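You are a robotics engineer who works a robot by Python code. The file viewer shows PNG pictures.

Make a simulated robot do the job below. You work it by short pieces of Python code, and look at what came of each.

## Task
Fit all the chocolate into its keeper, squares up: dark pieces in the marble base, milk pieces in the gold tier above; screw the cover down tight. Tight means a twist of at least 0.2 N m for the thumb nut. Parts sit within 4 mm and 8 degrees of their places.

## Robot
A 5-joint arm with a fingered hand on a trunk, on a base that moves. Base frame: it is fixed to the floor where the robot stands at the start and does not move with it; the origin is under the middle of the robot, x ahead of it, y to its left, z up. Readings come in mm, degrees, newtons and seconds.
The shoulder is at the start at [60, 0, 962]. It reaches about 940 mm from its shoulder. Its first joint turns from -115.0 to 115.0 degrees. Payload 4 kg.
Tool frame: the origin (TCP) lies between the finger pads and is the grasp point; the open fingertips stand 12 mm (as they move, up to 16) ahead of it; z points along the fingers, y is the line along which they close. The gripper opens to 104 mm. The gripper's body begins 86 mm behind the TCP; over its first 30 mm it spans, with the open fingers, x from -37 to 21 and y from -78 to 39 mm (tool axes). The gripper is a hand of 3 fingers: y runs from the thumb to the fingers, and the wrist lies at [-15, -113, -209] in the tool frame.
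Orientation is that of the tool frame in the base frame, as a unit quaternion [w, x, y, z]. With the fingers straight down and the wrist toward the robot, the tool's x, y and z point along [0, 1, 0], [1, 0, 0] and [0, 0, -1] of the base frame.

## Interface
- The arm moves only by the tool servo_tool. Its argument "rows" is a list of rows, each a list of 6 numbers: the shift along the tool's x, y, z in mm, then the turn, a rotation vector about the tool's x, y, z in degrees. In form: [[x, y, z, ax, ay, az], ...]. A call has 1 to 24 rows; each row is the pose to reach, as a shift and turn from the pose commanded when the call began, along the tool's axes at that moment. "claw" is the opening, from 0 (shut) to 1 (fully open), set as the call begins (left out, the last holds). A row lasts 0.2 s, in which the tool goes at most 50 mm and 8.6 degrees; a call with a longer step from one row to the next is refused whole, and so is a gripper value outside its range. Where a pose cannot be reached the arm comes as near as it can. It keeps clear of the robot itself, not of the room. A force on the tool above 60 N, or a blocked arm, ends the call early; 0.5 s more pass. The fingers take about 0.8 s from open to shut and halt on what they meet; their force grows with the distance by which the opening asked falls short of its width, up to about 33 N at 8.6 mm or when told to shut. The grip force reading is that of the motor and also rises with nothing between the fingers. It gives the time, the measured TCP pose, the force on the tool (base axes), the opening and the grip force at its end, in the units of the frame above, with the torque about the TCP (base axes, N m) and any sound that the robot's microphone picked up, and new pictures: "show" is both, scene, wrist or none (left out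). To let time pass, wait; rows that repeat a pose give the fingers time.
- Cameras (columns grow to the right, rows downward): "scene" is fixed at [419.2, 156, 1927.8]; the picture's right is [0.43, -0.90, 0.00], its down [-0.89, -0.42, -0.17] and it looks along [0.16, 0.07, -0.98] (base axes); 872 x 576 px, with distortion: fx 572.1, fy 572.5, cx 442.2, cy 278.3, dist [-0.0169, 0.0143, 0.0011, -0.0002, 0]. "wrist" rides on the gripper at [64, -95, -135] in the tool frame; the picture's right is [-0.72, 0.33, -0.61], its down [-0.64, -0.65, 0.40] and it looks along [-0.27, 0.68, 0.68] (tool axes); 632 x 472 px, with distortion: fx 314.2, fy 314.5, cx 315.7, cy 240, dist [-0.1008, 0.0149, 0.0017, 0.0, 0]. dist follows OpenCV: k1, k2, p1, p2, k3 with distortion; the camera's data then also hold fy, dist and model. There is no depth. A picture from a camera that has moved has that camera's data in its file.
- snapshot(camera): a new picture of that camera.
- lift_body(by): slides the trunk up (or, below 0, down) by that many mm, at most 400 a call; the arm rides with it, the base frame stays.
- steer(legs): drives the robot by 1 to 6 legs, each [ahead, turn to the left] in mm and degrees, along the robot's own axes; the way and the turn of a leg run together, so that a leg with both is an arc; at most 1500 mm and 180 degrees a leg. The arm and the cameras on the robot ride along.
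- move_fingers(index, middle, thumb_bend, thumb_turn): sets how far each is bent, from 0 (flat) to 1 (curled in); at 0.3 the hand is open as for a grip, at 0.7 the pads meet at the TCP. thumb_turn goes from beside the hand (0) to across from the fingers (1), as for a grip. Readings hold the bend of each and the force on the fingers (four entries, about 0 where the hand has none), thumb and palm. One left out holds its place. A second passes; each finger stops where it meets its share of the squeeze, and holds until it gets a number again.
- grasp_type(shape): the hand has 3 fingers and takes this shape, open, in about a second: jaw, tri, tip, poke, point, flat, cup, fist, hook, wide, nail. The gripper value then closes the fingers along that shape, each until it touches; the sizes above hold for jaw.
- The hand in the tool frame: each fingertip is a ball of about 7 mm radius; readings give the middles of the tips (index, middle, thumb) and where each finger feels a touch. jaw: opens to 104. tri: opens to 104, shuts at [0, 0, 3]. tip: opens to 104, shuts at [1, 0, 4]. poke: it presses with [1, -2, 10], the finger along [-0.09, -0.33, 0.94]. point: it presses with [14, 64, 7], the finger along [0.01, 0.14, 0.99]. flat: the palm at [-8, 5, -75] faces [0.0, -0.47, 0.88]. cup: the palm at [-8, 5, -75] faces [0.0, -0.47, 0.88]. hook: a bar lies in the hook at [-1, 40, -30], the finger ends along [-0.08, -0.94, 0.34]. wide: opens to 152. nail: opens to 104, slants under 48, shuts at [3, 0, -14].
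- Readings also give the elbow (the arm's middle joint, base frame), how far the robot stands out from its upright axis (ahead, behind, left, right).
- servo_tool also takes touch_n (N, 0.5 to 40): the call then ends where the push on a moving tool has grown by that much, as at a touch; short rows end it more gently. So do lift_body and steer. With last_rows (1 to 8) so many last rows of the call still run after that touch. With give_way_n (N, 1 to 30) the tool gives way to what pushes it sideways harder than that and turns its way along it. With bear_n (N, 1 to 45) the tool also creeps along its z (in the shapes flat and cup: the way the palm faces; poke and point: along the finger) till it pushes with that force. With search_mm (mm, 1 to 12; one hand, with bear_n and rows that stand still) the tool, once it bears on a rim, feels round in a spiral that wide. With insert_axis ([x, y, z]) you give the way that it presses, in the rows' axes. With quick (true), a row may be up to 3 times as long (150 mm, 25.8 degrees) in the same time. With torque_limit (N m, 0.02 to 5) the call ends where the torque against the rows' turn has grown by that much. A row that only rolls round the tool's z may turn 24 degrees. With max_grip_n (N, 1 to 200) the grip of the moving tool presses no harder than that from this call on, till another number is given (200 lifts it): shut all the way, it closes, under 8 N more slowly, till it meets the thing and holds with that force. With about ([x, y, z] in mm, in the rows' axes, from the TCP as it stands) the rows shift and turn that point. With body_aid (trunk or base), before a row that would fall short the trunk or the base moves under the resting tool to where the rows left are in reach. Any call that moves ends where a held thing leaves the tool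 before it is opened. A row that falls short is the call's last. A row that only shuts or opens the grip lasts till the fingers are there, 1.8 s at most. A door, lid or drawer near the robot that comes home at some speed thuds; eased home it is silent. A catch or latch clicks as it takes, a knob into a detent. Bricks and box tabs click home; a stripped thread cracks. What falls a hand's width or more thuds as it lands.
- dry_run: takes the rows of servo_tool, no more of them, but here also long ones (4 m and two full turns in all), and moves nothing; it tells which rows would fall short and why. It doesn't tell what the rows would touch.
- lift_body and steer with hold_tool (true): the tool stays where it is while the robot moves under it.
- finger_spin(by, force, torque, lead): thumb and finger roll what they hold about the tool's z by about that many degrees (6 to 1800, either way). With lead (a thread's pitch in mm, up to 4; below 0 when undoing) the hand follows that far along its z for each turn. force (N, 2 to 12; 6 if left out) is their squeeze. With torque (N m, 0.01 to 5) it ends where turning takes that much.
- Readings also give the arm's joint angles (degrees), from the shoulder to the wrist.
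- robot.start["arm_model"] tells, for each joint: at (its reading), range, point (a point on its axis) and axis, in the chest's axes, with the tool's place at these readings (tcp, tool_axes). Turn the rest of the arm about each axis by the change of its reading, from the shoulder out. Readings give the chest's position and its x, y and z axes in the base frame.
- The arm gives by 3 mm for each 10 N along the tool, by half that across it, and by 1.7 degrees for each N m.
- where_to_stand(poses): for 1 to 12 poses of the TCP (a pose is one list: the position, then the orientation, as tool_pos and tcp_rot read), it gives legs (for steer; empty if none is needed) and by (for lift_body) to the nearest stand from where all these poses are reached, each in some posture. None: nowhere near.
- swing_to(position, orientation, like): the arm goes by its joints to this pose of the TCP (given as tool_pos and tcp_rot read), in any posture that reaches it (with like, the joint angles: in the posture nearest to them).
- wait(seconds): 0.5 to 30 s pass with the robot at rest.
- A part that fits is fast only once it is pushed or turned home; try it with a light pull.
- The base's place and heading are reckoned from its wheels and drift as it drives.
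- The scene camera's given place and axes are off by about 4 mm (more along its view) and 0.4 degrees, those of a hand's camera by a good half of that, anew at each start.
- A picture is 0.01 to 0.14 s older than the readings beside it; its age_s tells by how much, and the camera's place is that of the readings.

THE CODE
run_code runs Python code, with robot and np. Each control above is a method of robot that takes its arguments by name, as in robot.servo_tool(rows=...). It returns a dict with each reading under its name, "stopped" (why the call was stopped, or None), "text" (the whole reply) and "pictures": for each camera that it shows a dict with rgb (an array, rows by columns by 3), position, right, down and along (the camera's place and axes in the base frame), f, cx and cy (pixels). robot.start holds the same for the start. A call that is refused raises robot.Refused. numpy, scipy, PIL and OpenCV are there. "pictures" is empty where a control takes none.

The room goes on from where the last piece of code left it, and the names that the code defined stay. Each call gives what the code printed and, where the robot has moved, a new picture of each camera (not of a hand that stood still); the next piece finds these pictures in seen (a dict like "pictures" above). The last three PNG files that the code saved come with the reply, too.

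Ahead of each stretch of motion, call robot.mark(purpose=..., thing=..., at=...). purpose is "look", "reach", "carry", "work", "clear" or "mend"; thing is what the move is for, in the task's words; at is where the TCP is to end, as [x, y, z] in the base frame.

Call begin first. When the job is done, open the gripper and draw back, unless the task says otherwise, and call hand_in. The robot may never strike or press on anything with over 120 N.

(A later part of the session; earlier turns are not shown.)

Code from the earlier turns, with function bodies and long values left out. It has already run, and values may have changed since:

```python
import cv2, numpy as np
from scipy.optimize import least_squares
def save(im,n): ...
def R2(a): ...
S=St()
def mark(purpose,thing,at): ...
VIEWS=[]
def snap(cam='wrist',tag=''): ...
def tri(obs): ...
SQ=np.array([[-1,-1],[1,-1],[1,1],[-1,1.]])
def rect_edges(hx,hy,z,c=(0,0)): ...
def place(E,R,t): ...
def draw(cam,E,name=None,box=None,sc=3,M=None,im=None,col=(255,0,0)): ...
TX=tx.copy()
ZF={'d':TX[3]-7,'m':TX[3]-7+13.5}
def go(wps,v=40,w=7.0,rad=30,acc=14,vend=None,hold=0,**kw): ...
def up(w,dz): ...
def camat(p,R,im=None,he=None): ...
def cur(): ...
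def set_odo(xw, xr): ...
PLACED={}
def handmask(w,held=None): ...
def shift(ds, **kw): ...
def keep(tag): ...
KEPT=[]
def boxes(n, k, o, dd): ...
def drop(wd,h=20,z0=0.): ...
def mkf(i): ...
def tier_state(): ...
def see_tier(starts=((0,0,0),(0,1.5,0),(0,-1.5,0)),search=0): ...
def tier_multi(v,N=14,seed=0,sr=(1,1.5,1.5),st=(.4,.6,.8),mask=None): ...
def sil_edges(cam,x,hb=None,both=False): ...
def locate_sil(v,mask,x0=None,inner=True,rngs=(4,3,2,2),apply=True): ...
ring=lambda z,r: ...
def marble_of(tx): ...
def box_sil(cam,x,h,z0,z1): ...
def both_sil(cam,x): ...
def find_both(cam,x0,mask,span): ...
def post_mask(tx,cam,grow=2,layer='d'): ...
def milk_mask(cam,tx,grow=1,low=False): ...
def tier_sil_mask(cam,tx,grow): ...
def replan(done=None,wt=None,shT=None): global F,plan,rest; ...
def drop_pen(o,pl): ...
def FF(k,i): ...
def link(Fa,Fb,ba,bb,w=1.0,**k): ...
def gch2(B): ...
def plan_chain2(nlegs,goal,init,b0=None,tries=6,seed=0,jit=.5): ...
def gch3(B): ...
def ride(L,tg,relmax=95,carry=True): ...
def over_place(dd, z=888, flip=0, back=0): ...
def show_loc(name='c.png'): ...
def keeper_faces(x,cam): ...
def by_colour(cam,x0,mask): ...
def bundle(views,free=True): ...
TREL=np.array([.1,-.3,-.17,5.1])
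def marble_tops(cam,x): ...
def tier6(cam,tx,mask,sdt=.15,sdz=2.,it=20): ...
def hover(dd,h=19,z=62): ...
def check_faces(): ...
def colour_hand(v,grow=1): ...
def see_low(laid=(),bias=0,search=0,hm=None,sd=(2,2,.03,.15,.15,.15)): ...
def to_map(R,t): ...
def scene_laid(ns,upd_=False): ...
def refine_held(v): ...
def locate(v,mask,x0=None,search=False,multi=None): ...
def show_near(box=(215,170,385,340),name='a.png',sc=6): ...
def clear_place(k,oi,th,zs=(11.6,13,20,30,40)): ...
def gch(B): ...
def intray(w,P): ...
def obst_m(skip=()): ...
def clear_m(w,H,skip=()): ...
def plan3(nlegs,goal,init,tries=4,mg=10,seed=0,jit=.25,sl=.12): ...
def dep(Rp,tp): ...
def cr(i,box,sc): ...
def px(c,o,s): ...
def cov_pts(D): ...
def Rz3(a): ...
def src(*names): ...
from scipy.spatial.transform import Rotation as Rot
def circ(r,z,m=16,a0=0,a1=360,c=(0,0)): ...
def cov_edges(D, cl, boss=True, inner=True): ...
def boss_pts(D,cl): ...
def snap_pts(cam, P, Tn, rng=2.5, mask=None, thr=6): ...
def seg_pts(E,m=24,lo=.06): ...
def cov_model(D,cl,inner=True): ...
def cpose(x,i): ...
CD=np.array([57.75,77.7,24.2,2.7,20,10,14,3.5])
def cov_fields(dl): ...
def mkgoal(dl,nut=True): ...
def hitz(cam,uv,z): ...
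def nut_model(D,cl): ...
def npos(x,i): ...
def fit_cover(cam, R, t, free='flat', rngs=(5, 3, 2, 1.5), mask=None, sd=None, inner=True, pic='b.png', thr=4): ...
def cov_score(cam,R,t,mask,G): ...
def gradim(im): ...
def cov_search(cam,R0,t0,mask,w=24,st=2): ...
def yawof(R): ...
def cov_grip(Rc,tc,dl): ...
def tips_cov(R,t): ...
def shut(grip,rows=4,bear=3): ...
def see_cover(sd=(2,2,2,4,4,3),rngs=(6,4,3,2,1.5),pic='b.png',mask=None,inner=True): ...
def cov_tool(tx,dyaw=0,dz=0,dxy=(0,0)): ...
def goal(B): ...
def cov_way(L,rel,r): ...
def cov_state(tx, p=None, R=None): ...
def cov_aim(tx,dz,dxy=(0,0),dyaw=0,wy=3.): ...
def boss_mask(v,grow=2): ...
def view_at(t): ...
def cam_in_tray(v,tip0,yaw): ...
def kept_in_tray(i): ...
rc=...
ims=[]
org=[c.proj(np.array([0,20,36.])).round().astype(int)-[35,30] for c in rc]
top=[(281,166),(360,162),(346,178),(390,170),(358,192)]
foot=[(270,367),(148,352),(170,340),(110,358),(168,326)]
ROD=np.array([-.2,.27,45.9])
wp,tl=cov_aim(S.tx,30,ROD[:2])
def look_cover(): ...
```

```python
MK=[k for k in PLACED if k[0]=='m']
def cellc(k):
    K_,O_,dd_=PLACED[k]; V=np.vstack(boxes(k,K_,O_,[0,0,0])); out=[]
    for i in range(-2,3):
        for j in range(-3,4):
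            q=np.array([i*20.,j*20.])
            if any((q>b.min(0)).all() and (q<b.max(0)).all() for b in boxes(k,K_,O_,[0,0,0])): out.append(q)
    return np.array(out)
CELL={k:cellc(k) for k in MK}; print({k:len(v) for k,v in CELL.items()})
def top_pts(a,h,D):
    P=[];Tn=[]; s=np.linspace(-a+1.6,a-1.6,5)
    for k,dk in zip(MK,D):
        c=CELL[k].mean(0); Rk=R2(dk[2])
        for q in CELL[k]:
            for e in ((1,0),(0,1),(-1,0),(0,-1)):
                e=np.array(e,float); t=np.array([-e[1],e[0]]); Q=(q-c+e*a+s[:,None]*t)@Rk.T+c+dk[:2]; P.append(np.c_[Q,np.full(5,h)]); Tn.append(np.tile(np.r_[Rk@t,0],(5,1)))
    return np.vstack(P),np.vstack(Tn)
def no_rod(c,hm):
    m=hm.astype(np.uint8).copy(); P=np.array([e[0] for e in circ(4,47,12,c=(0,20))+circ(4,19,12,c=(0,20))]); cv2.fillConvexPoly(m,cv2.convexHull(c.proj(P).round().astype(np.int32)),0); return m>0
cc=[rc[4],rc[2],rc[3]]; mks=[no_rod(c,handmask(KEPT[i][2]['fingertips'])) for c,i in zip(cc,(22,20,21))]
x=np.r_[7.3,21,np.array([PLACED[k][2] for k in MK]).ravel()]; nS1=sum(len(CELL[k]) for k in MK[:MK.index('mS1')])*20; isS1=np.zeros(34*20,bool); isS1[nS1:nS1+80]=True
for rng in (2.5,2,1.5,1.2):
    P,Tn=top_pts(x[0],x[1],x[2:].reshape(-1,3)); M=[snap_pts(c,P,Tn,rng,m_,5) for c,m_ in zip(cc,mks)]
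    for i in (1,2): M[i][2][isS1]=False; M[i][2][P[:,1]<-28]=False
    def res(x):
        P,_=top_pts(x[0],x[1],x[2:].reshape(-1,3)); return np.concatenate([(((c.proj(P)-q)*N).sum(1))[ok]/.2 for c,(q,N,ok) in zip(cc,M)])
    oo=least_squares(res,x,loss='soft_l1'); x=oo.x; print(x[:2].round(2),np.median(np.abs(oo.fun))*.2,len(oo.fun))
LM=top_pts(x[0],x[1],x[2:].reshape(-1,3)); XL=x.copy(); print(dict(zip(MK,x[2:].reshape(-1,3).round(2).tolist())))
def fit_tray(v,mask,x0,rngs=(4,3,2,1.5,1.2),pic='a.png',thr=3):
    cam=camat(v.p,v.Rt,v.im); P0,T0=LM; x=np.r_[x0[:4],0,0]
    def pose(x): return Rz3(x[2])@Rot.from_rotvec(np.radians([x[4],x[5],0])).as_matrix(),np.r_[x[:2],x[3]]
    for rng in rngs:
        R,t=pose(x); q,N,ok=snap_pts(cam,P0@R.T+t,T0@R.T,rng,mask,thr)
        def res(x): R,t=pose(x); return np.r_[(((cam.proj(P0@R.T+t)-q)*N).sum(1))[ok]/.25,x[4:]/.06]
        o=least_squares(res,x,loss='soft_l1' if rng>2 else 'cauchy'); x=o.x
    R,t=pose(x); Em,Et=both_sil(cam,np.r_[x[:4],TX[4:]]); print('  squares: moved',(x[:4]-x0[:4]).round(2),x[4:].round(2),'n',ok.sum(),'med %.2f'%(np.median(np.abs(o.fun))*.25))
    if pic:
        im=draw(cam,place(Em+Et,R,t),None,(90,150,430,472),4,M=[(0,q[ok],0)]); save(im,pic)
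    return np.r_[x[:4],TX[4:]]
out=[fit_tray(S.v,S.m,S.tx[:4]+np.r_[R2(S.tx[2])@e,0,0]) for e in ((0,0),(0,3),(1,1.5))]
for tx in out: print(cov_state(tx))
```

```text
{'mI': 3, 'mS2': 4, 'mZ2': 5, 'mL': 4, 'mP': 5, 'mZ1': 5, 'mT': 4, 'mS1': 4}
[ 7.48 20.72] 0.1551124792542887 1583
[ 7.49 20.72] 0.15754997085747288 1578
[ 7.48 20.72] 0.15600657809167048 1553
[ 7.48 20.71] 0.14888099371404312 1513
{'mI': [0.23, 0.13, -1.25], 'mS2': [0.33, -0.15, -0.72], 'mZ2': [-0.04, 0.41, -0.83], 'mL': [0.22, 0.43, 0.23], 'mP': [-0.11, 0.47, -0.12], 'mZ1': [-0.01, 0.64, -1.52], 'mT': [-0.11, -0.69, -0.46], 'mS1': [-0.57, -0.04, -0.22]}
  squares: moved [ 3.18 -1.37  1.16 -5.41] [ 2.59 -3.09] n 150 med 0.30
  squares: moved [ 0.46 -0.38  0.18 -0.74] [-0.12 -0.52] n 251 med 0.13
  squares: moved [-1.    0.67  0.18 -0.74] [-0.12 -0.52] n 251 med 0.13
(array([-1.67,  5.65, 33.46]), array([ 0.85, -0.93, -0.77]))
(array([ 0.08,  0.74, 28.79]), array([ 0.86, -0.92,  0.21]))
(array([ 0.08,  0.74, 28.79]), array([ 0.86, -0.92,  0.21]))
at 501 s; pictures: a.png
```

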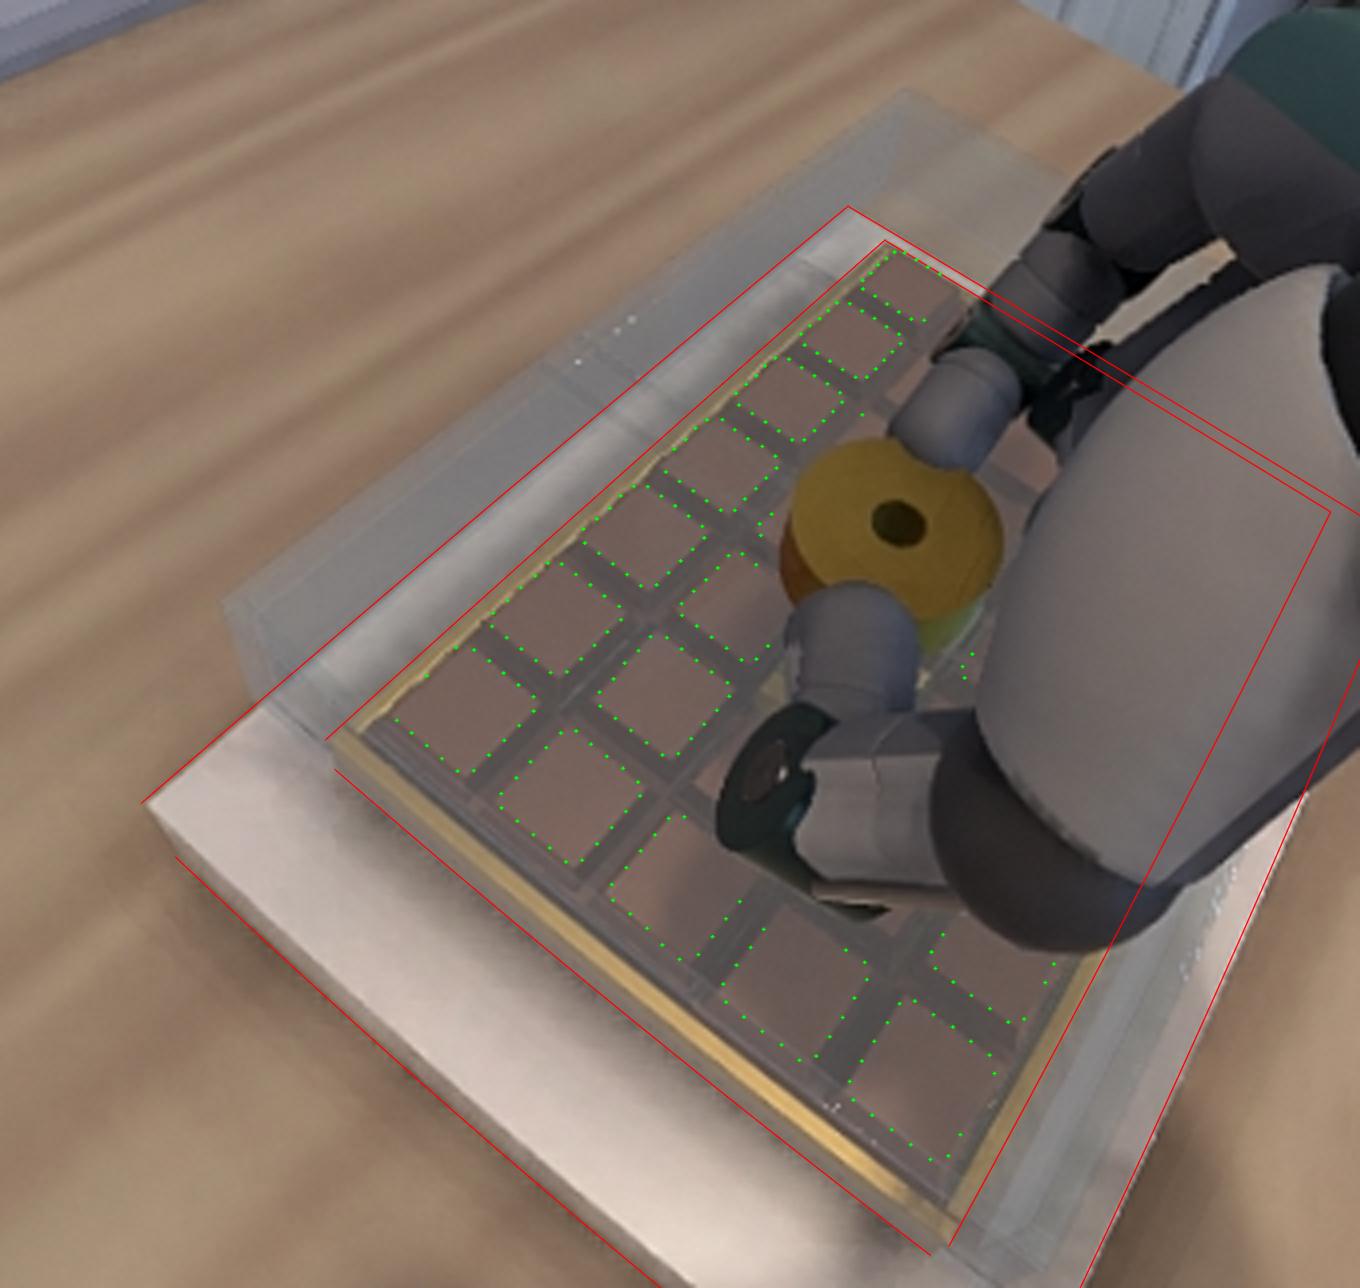

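```python
S.tx=out[1]; set_odo(TX,S.tx)
shift([[-.3,-.35,-1.8],[-.35,-.45,-3.6],[-.35,-.45,-5.4],[-.35,-.45,-7.2],[-.35,-.45,-9],[-.35,-.45,-10.3]],touch_n=2.0)
def look_cover():
    see_cover(sd=(1,1,1,2,2,3),rngs=(4,3,2,1.5)); S.m=handmask(S.r['fingertips'])&boss_mask(S.v); S.tx=fit_tray(S.v,S.m,S.tx); set_odo(TX,S.tx); t,a=cov_state(S.tx); print('  hole from rod',(t[:2]-ROD[:2]).round(2),'skirt %.1f'%t[2],'turn',a.round(2))
    Rw=S.R@S.Rc; tw=S.p+S.R@S.tc; C=(np.c_[SQ*[55,75]-[0,20],np.zeros(4)]@Rw.T+tw-np.r_[S.tx[:2],S.tx[3]])@Rz3(S.tx[2]); print('  inner corners',C.round(1).tolist())
look_cover()
```

```text
shifted [-0.3, -0.4, -1.8] [11.5, 11.6]  t 503.0
  cover fit [-0.02  0.13  0.21  0.16  0.36 -0.35] n 131 med 0.24 sd [0.05 0.07 0.11 0.08 0.11 0.06]
  tips [  4.36 -16.22   8.42  -5.05  18.59   9.83] lean [ 0.94 -0.55] [11.5, 11.6] 19.5 [-0.3, -0.4, -1.8]
  squares: moved [-0.7  -0.03 -0.07 -0.39] [-0.19 -0.63] n 271 med 0.13
  hole from rod [-0.88  0.1 ] skirt 18.7 turn [ 0.94 -0.55 -0.21]
  inner corners [[-56.2, -74.1, 16.6], [53.8, -74.5, 17.7], [54.3, 75.5, 20.1], [-55.7, 75.9, 19.1]]
at 503 s; pictures: scene, wrist, b.png, a.png
```

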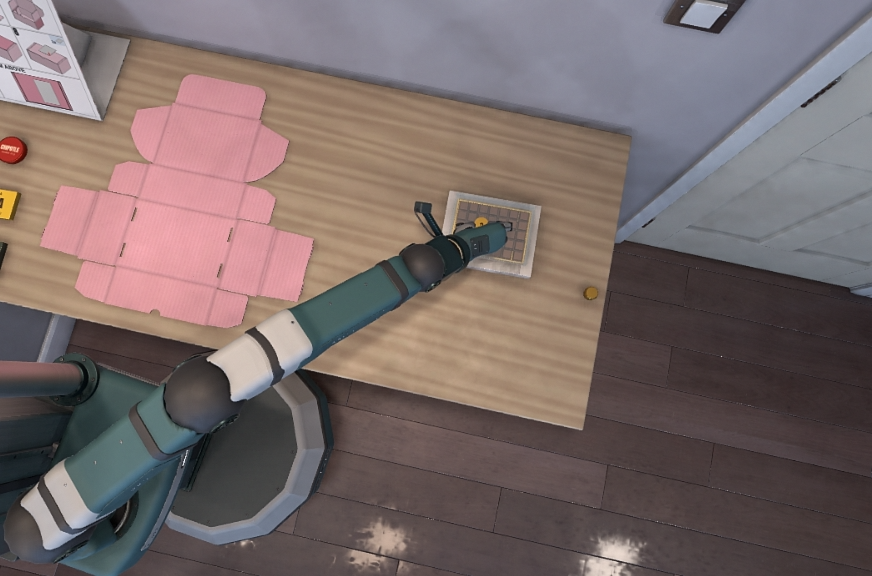

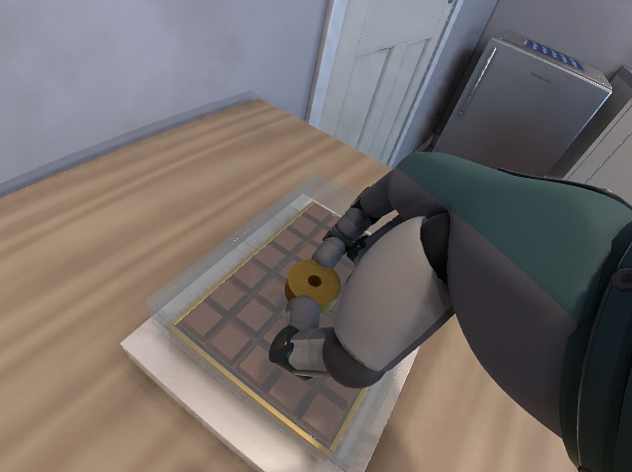

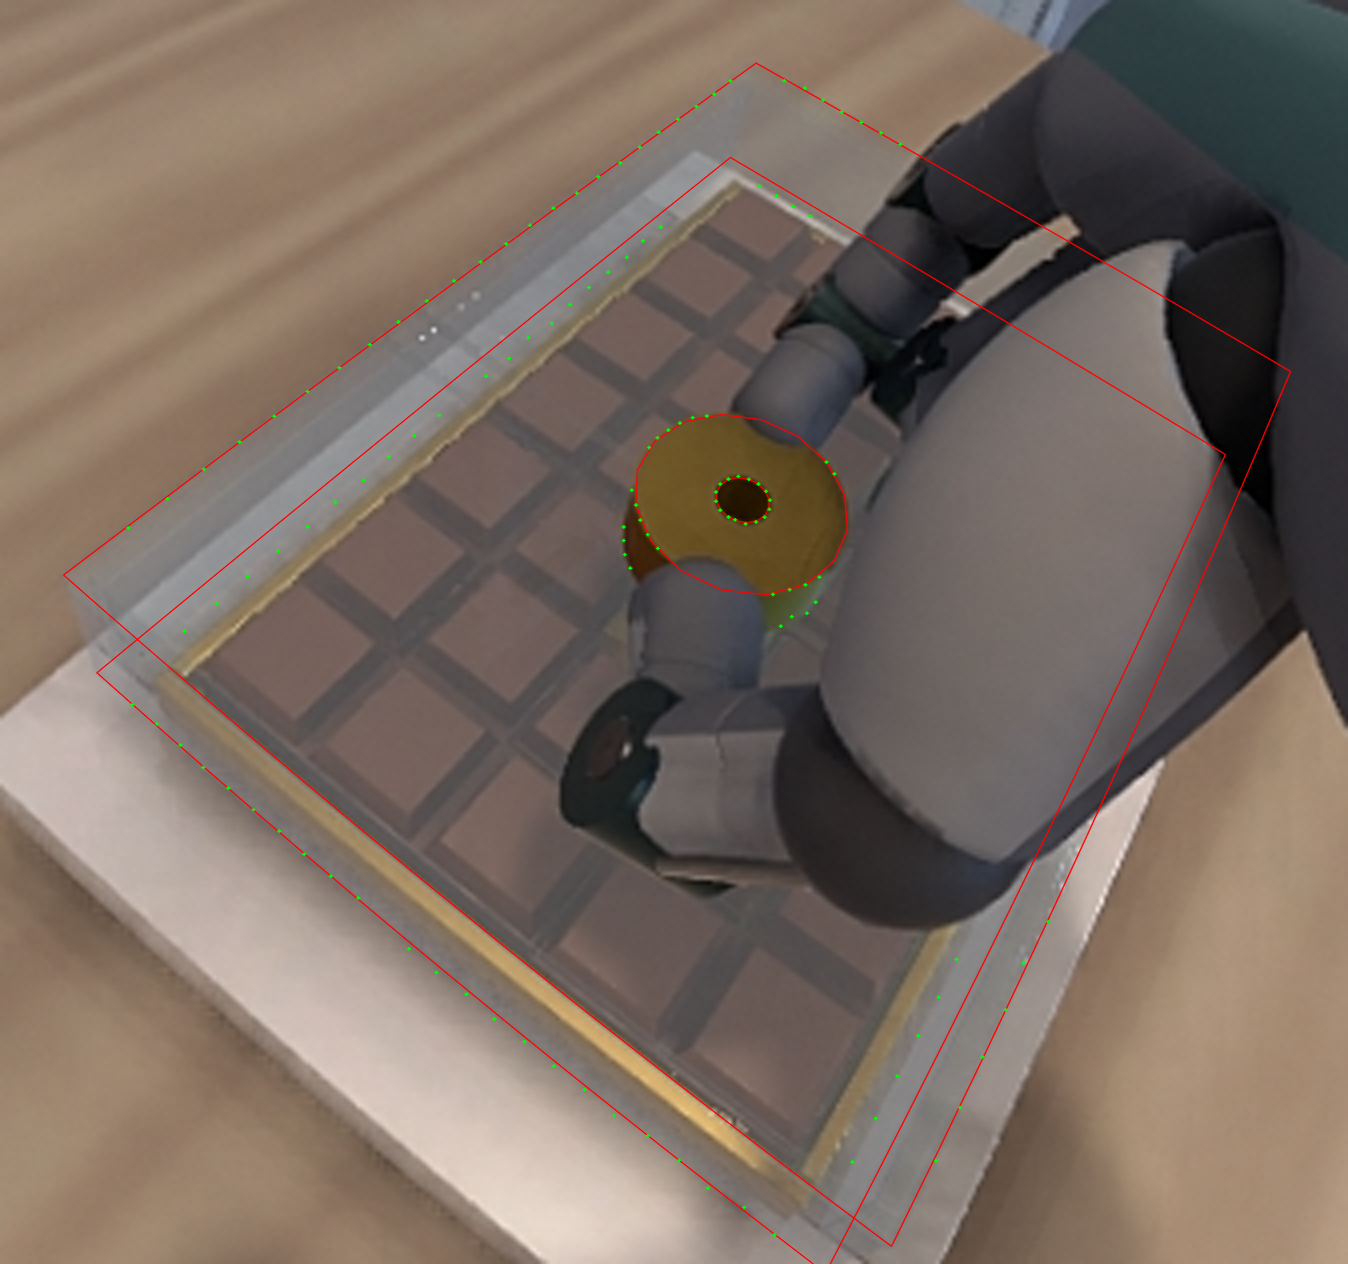

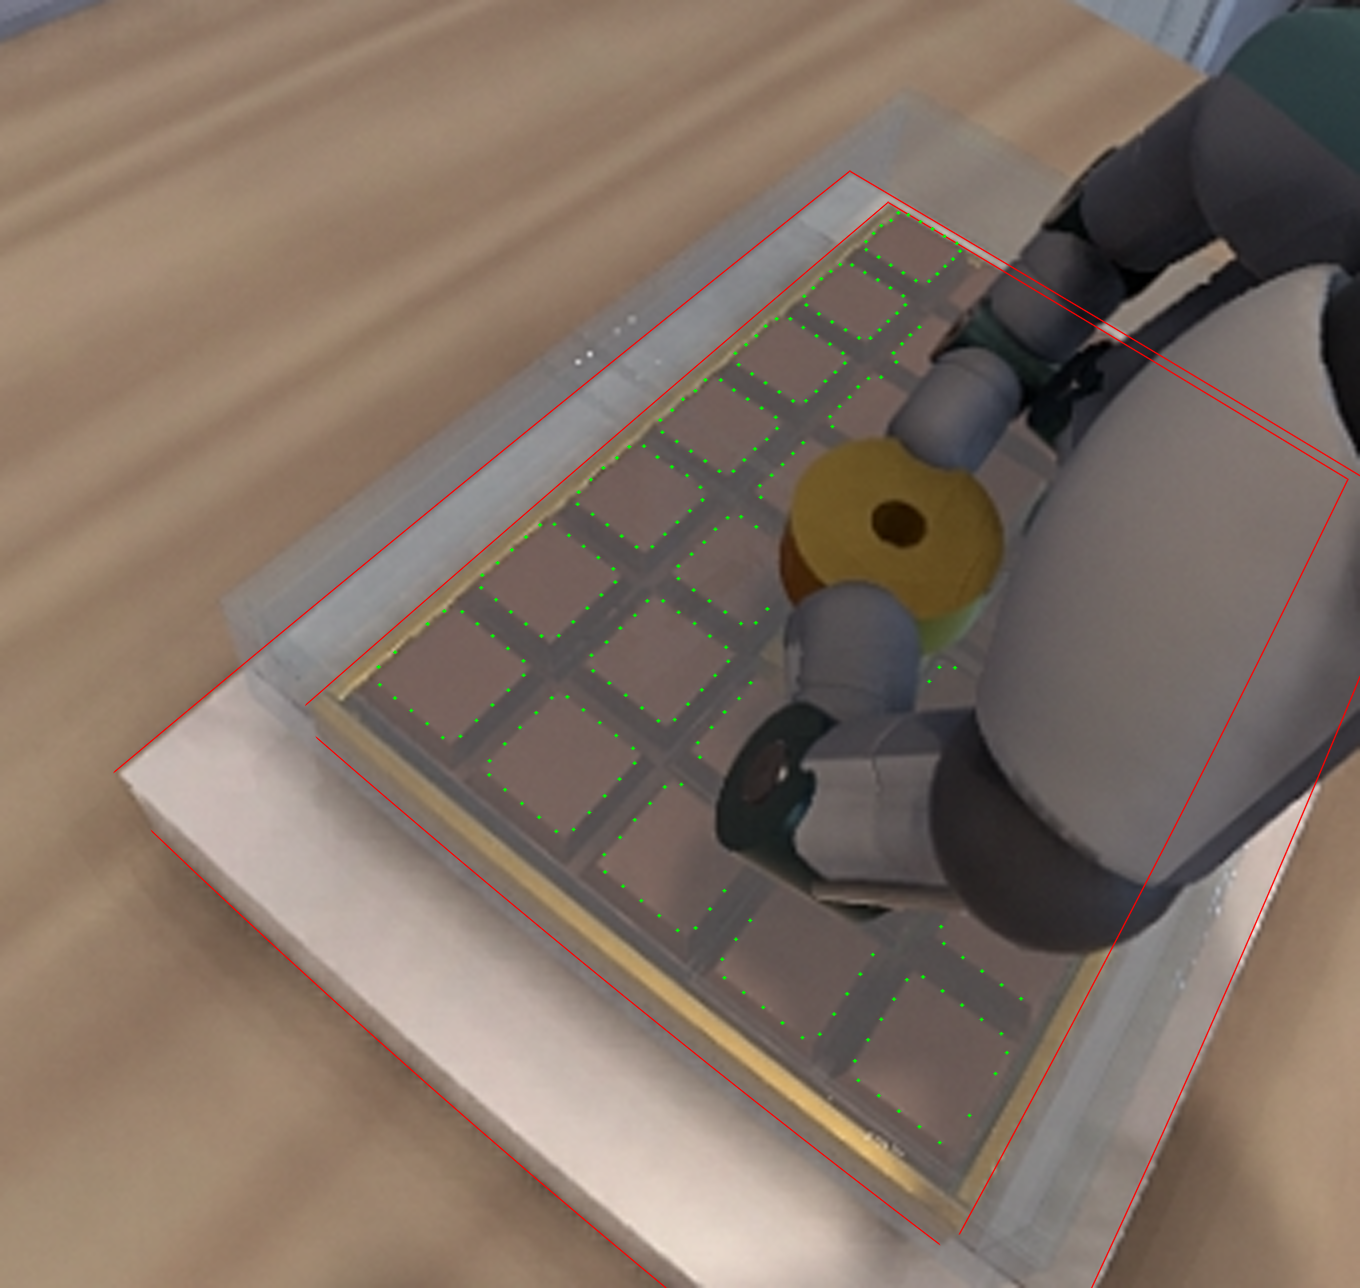

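```python
shift([[.4,-.3,-1.2],[.5,-.35,-3],[.55,-.35,-5],[.55,-.35,-7.5],[.55,-.35,-10],[.55,-.35,-12.5],[.55,-.35,-14.5],[.55,-.35,-16],[.55,-.35,-17.3],[.55,-.35,-18.4]],touch_n=2.0)
look_cover()
```

```text
shifted [-2.0, 0.1, -1.8] [12.2, 13.0] stopped in row 5: the force on t 504.5
  cover fit [-0.11  0.13 -0.15 -0.72  0.34 -0.92] n 128 med 0.22 sd [0.05 0.07 0.13 0.1  0.11 0.06]
  tips [  4.73 -16.3    8.39  -4.4   17.51   8.83] lean [ 0.36 -0.21] [12.2, 13.0] 19.5 [-2.0, 0.1, -1.8]
  squares: moved [-0.91  0.56 -0.09 -0.1 ] [-0.03 -0.61] n 268 med 0.15
  hole from rod [ 0.24 -0.65] skirt 13.7 turn [ 0.36 -0.21 -1.11]
  inner corners [[-56.7, -74.2, 12.9], [53.3, -76.3, 13.3], [56.2, 73.7, 14.3], [-53.8, 75.8, 13.9]]
at 504 s; pictures: scene, wrist, b.png, a.png
```

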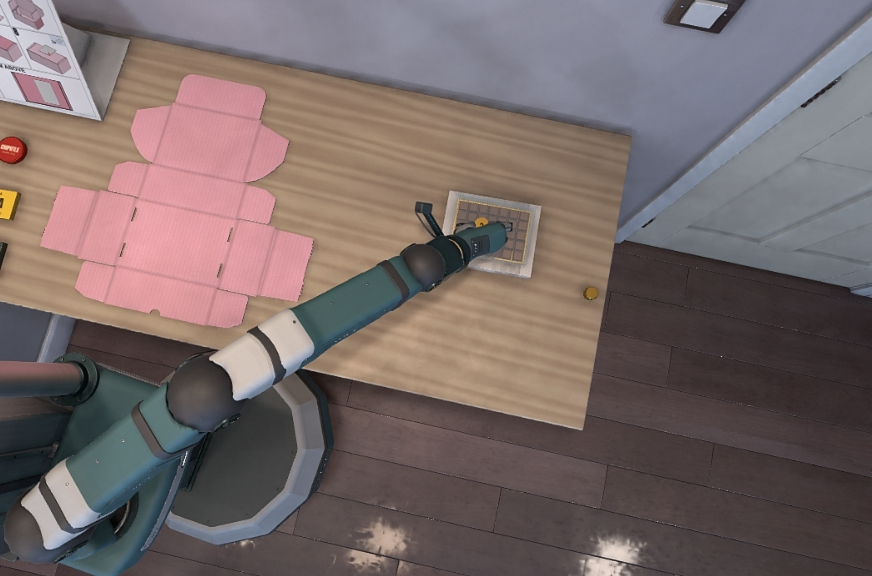

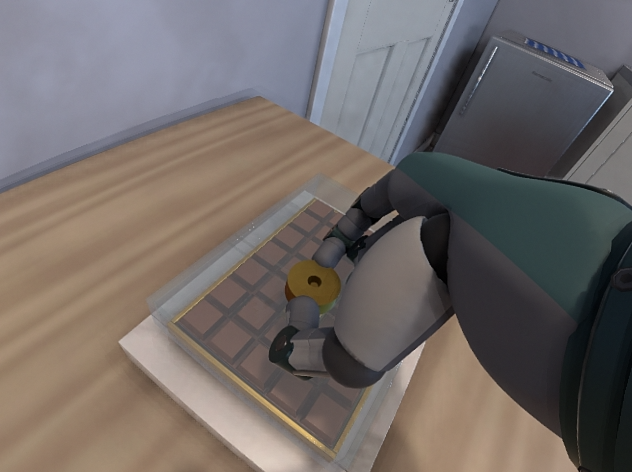

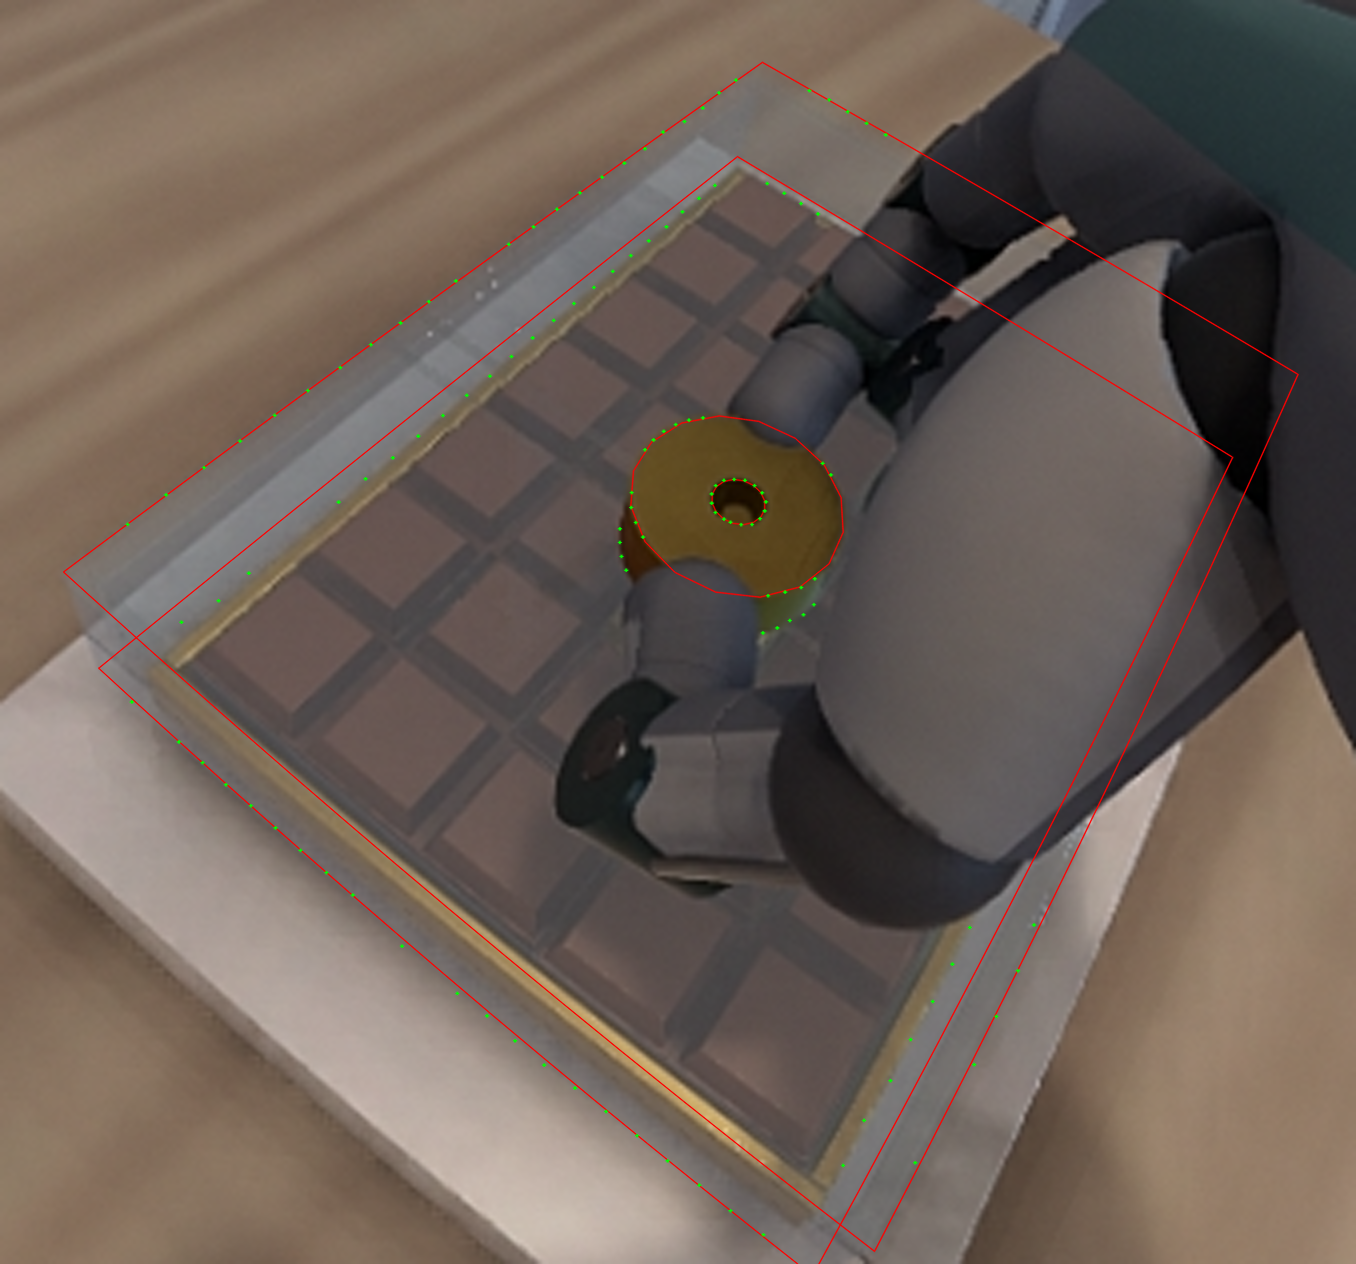

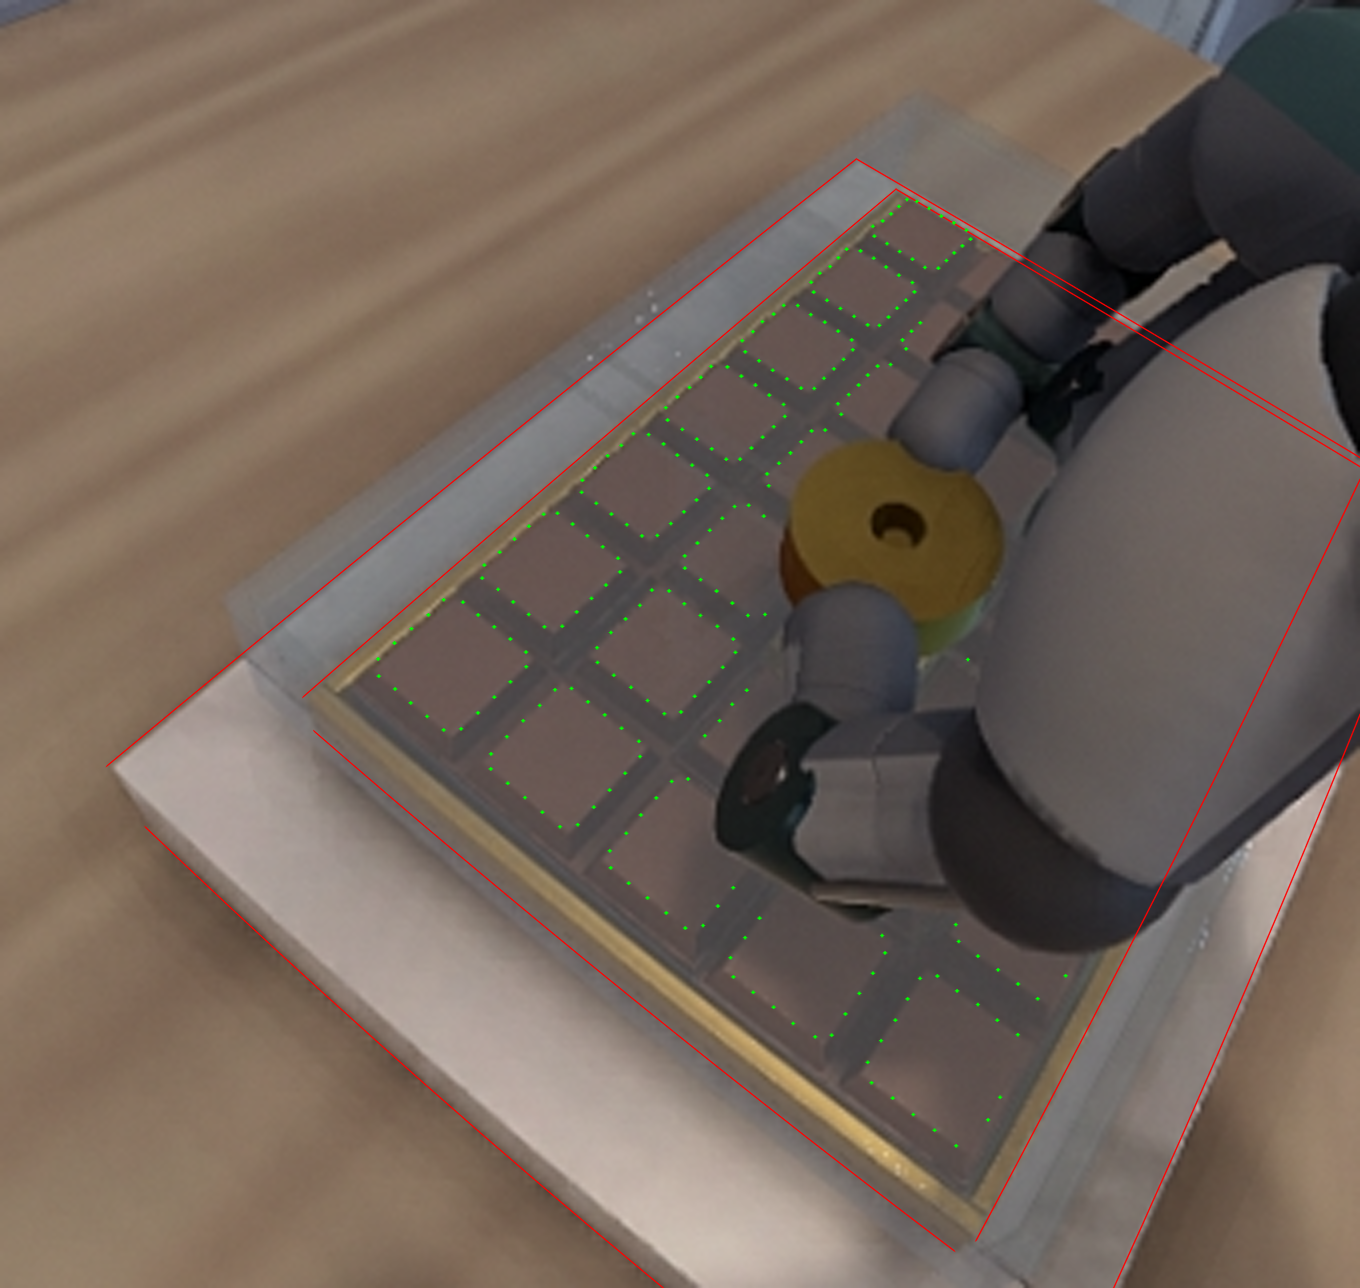

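```python
shift([[-.3,.25,-1.5],[-.4,.3,-3.7],[-.4,.3,-6],[-.4,.3,-8.3],[-.4,.3,-10.3],[-.4,.3,-11.8],[-.4,.3,-12.8],[-.4,.3,-13.6]],touch_n=3.0)
look_cover()
```

```text
shifted [-0.2, 0.5, 0.4] [13.6, 13.7]  t 506.2
  cover fit [ 0.17  0.45  0.27 -0.66  0.57 -0.08] n 102 med 0.28 sd [0.05 0.08 0.13 0.09 0.17 0.09]
  tips [  4.57 -16.76   7.98  -4.61  17.03   8.72] lean [-0.47  0.37] [13.6, 13.7] 19.6 [-0.2, 0.5, 0.4]
  squares: moved [-0.27 -1.5  -0.03 -0.19] [-0.12 -0.43] n 272 med 0.13
  hole from rod [0.32 0.1 ] skirt 0.7 turn [-0.46  0.37 -0.97]
  inner corners [[-56.6, -73.8, 1.8], [53.4, -75.7, 1.1], [55.9, 74.3, -0.1], [-54.1, 76.1, 0.6]]
at 506 s; pictures: scene, wrist, b.png, a.png
```

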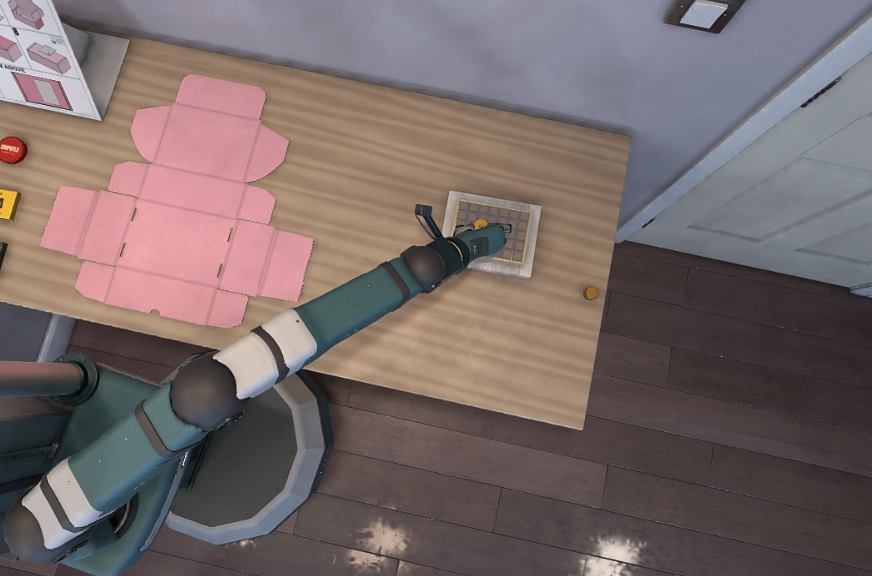

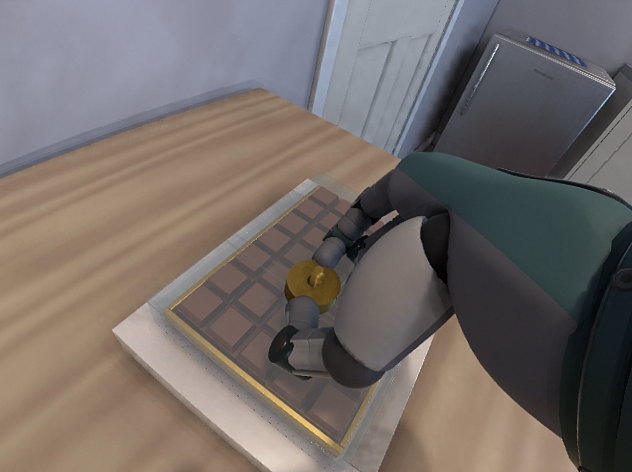

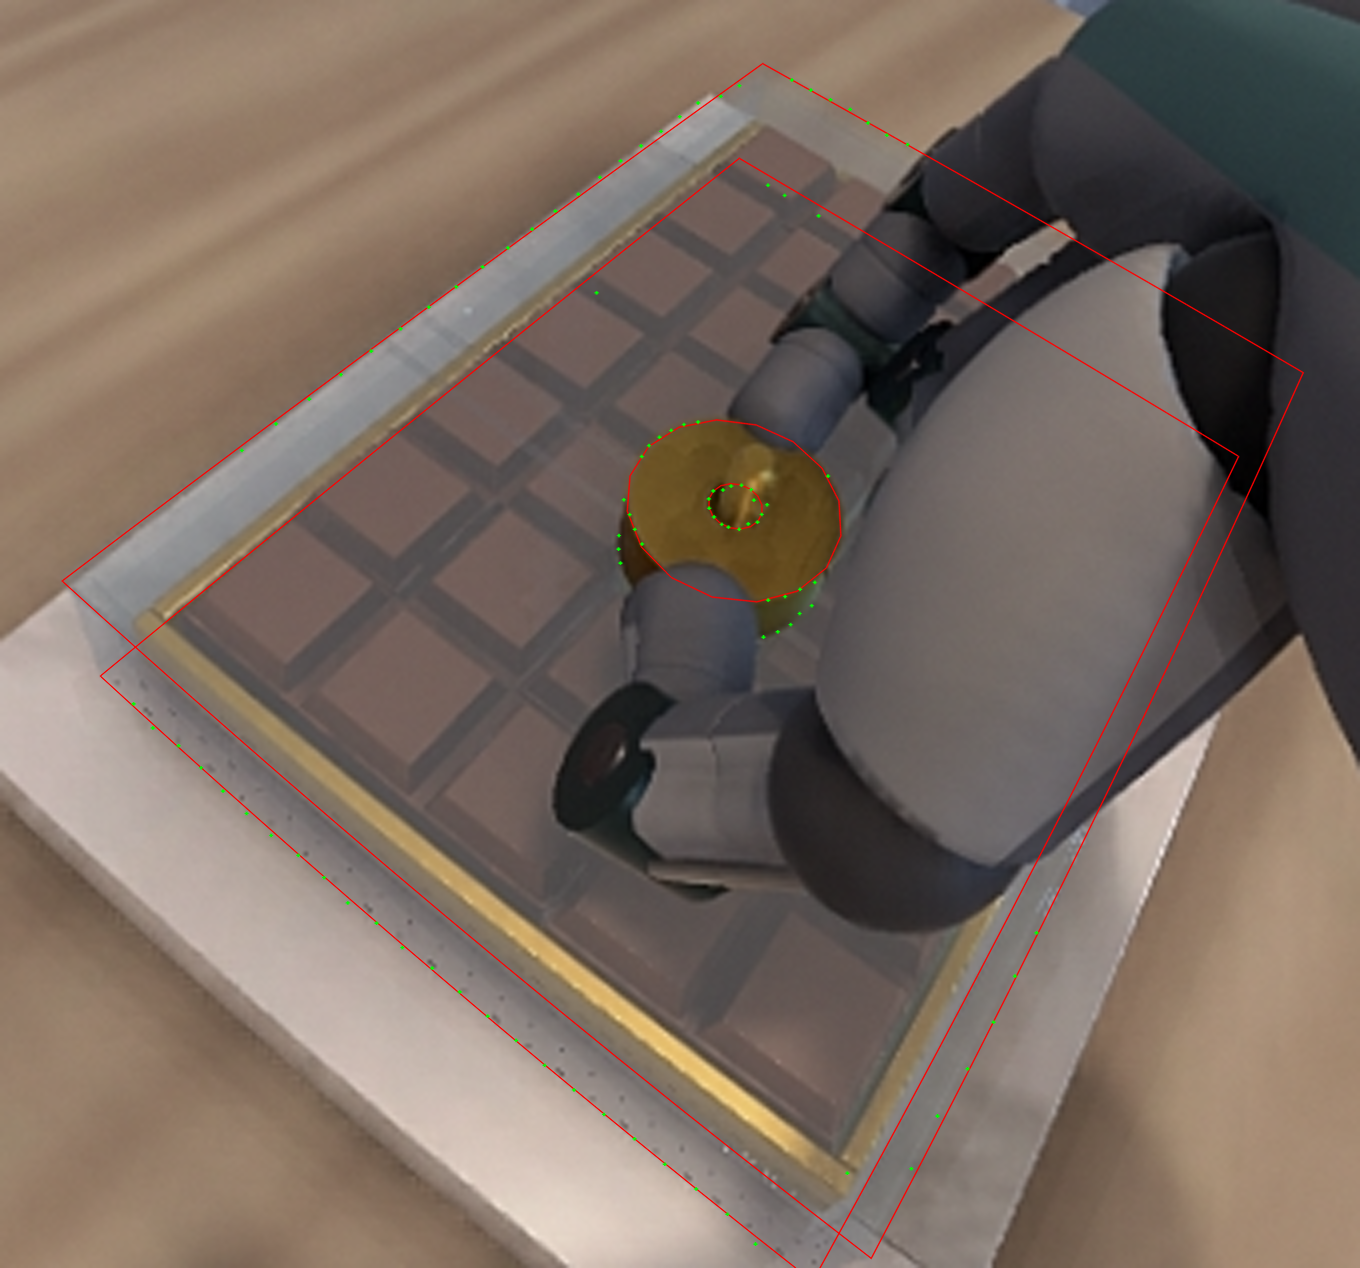

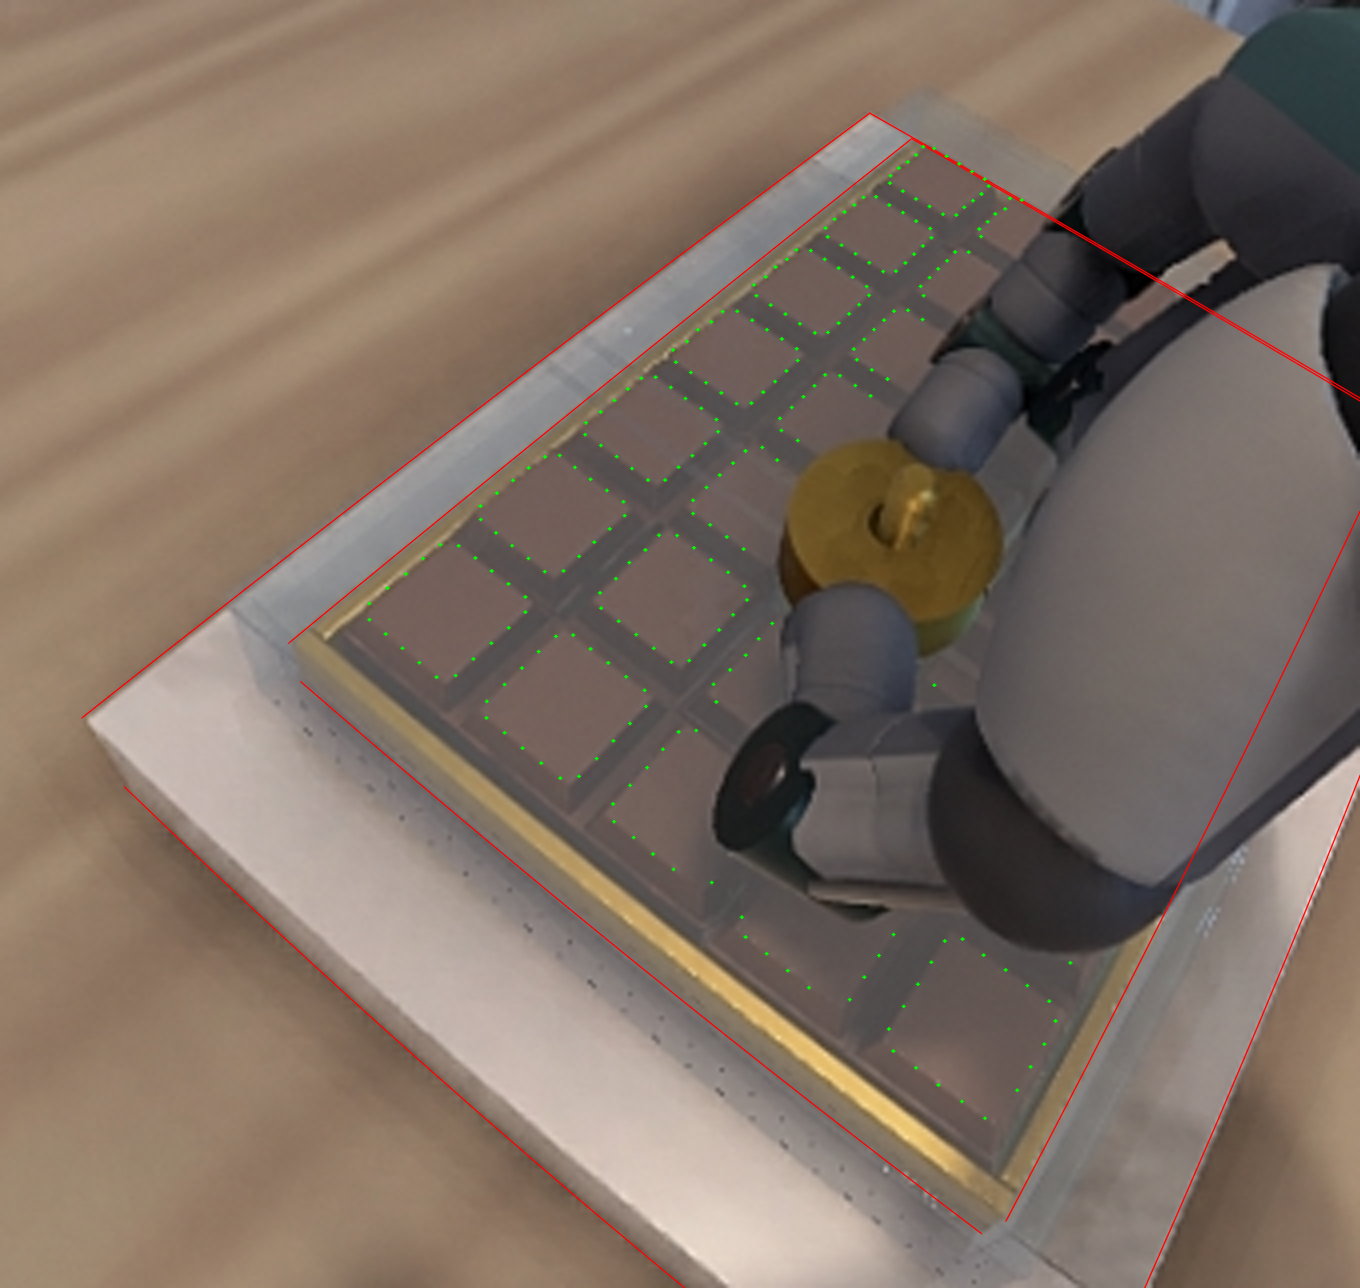

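```python
mark('clear','cover',up(cur(),50)); drop(39,h=50)
v=snap(); S.v=v; cam=camat(S.p,S.R,v.im); m=handmask(S.r['fingertips'])
def seated_pose(tx): return Rz3(tx[2]-.9),np.r_[tx[:2]+R2(tx[2])@[0,20.3],tx[3]]
def boss_mask_w(cam,R,t,grow=2,top=24):
    P=np.array([e[0] for e in place(circ(14+grow,CD[2]-1,24)+circ(14+grow,CD[2]+11,24)+circ(5,CD[2]+top,8),R,t)]); m=np.ones(cam.im.shape[:2],np.uint8); cv2.fillConvexPoly(m,cv2.convexHull(cam.proj(P).round().astype(np.int32)),0); return m>0
S.tx=fit_tray(v,m&boss_mask_w(cam,*seated_pose(S.tx)),S.tx); set_odo(TX,S.tx)
Rs,ts=fit_cover(cam,*seated_pose(S.tx),mask=m,sd=(2,2,2,1,1,2),rngs=(2.5,2,1.5),inner=False); keep('seated')
```

```text
t 508.8 p [697.6, 266.9, 893.5] az -24.2 b 45.9 rho 41.3 oop -0.17 F [-0.4, 0.6, 0.5] w 40.4 ff 0.0 stop None base [-66.4, 620.2, -77.5] ch [-68.1, 625.7, 1042.3]
  squares: moved [ 1.7   2.1  -0.28  0.23] [-0.29 -0.5 ] n 331 med 0.12
  cover fit [-0.33 -0.05  0.8   0.08 -0.24  0.28] n 73 med 0.16 sd [0.1  0.17 0.3  0.31 0.23 0.13]
at 509 s; pictures: scene, wrist, a.png, b.png
```

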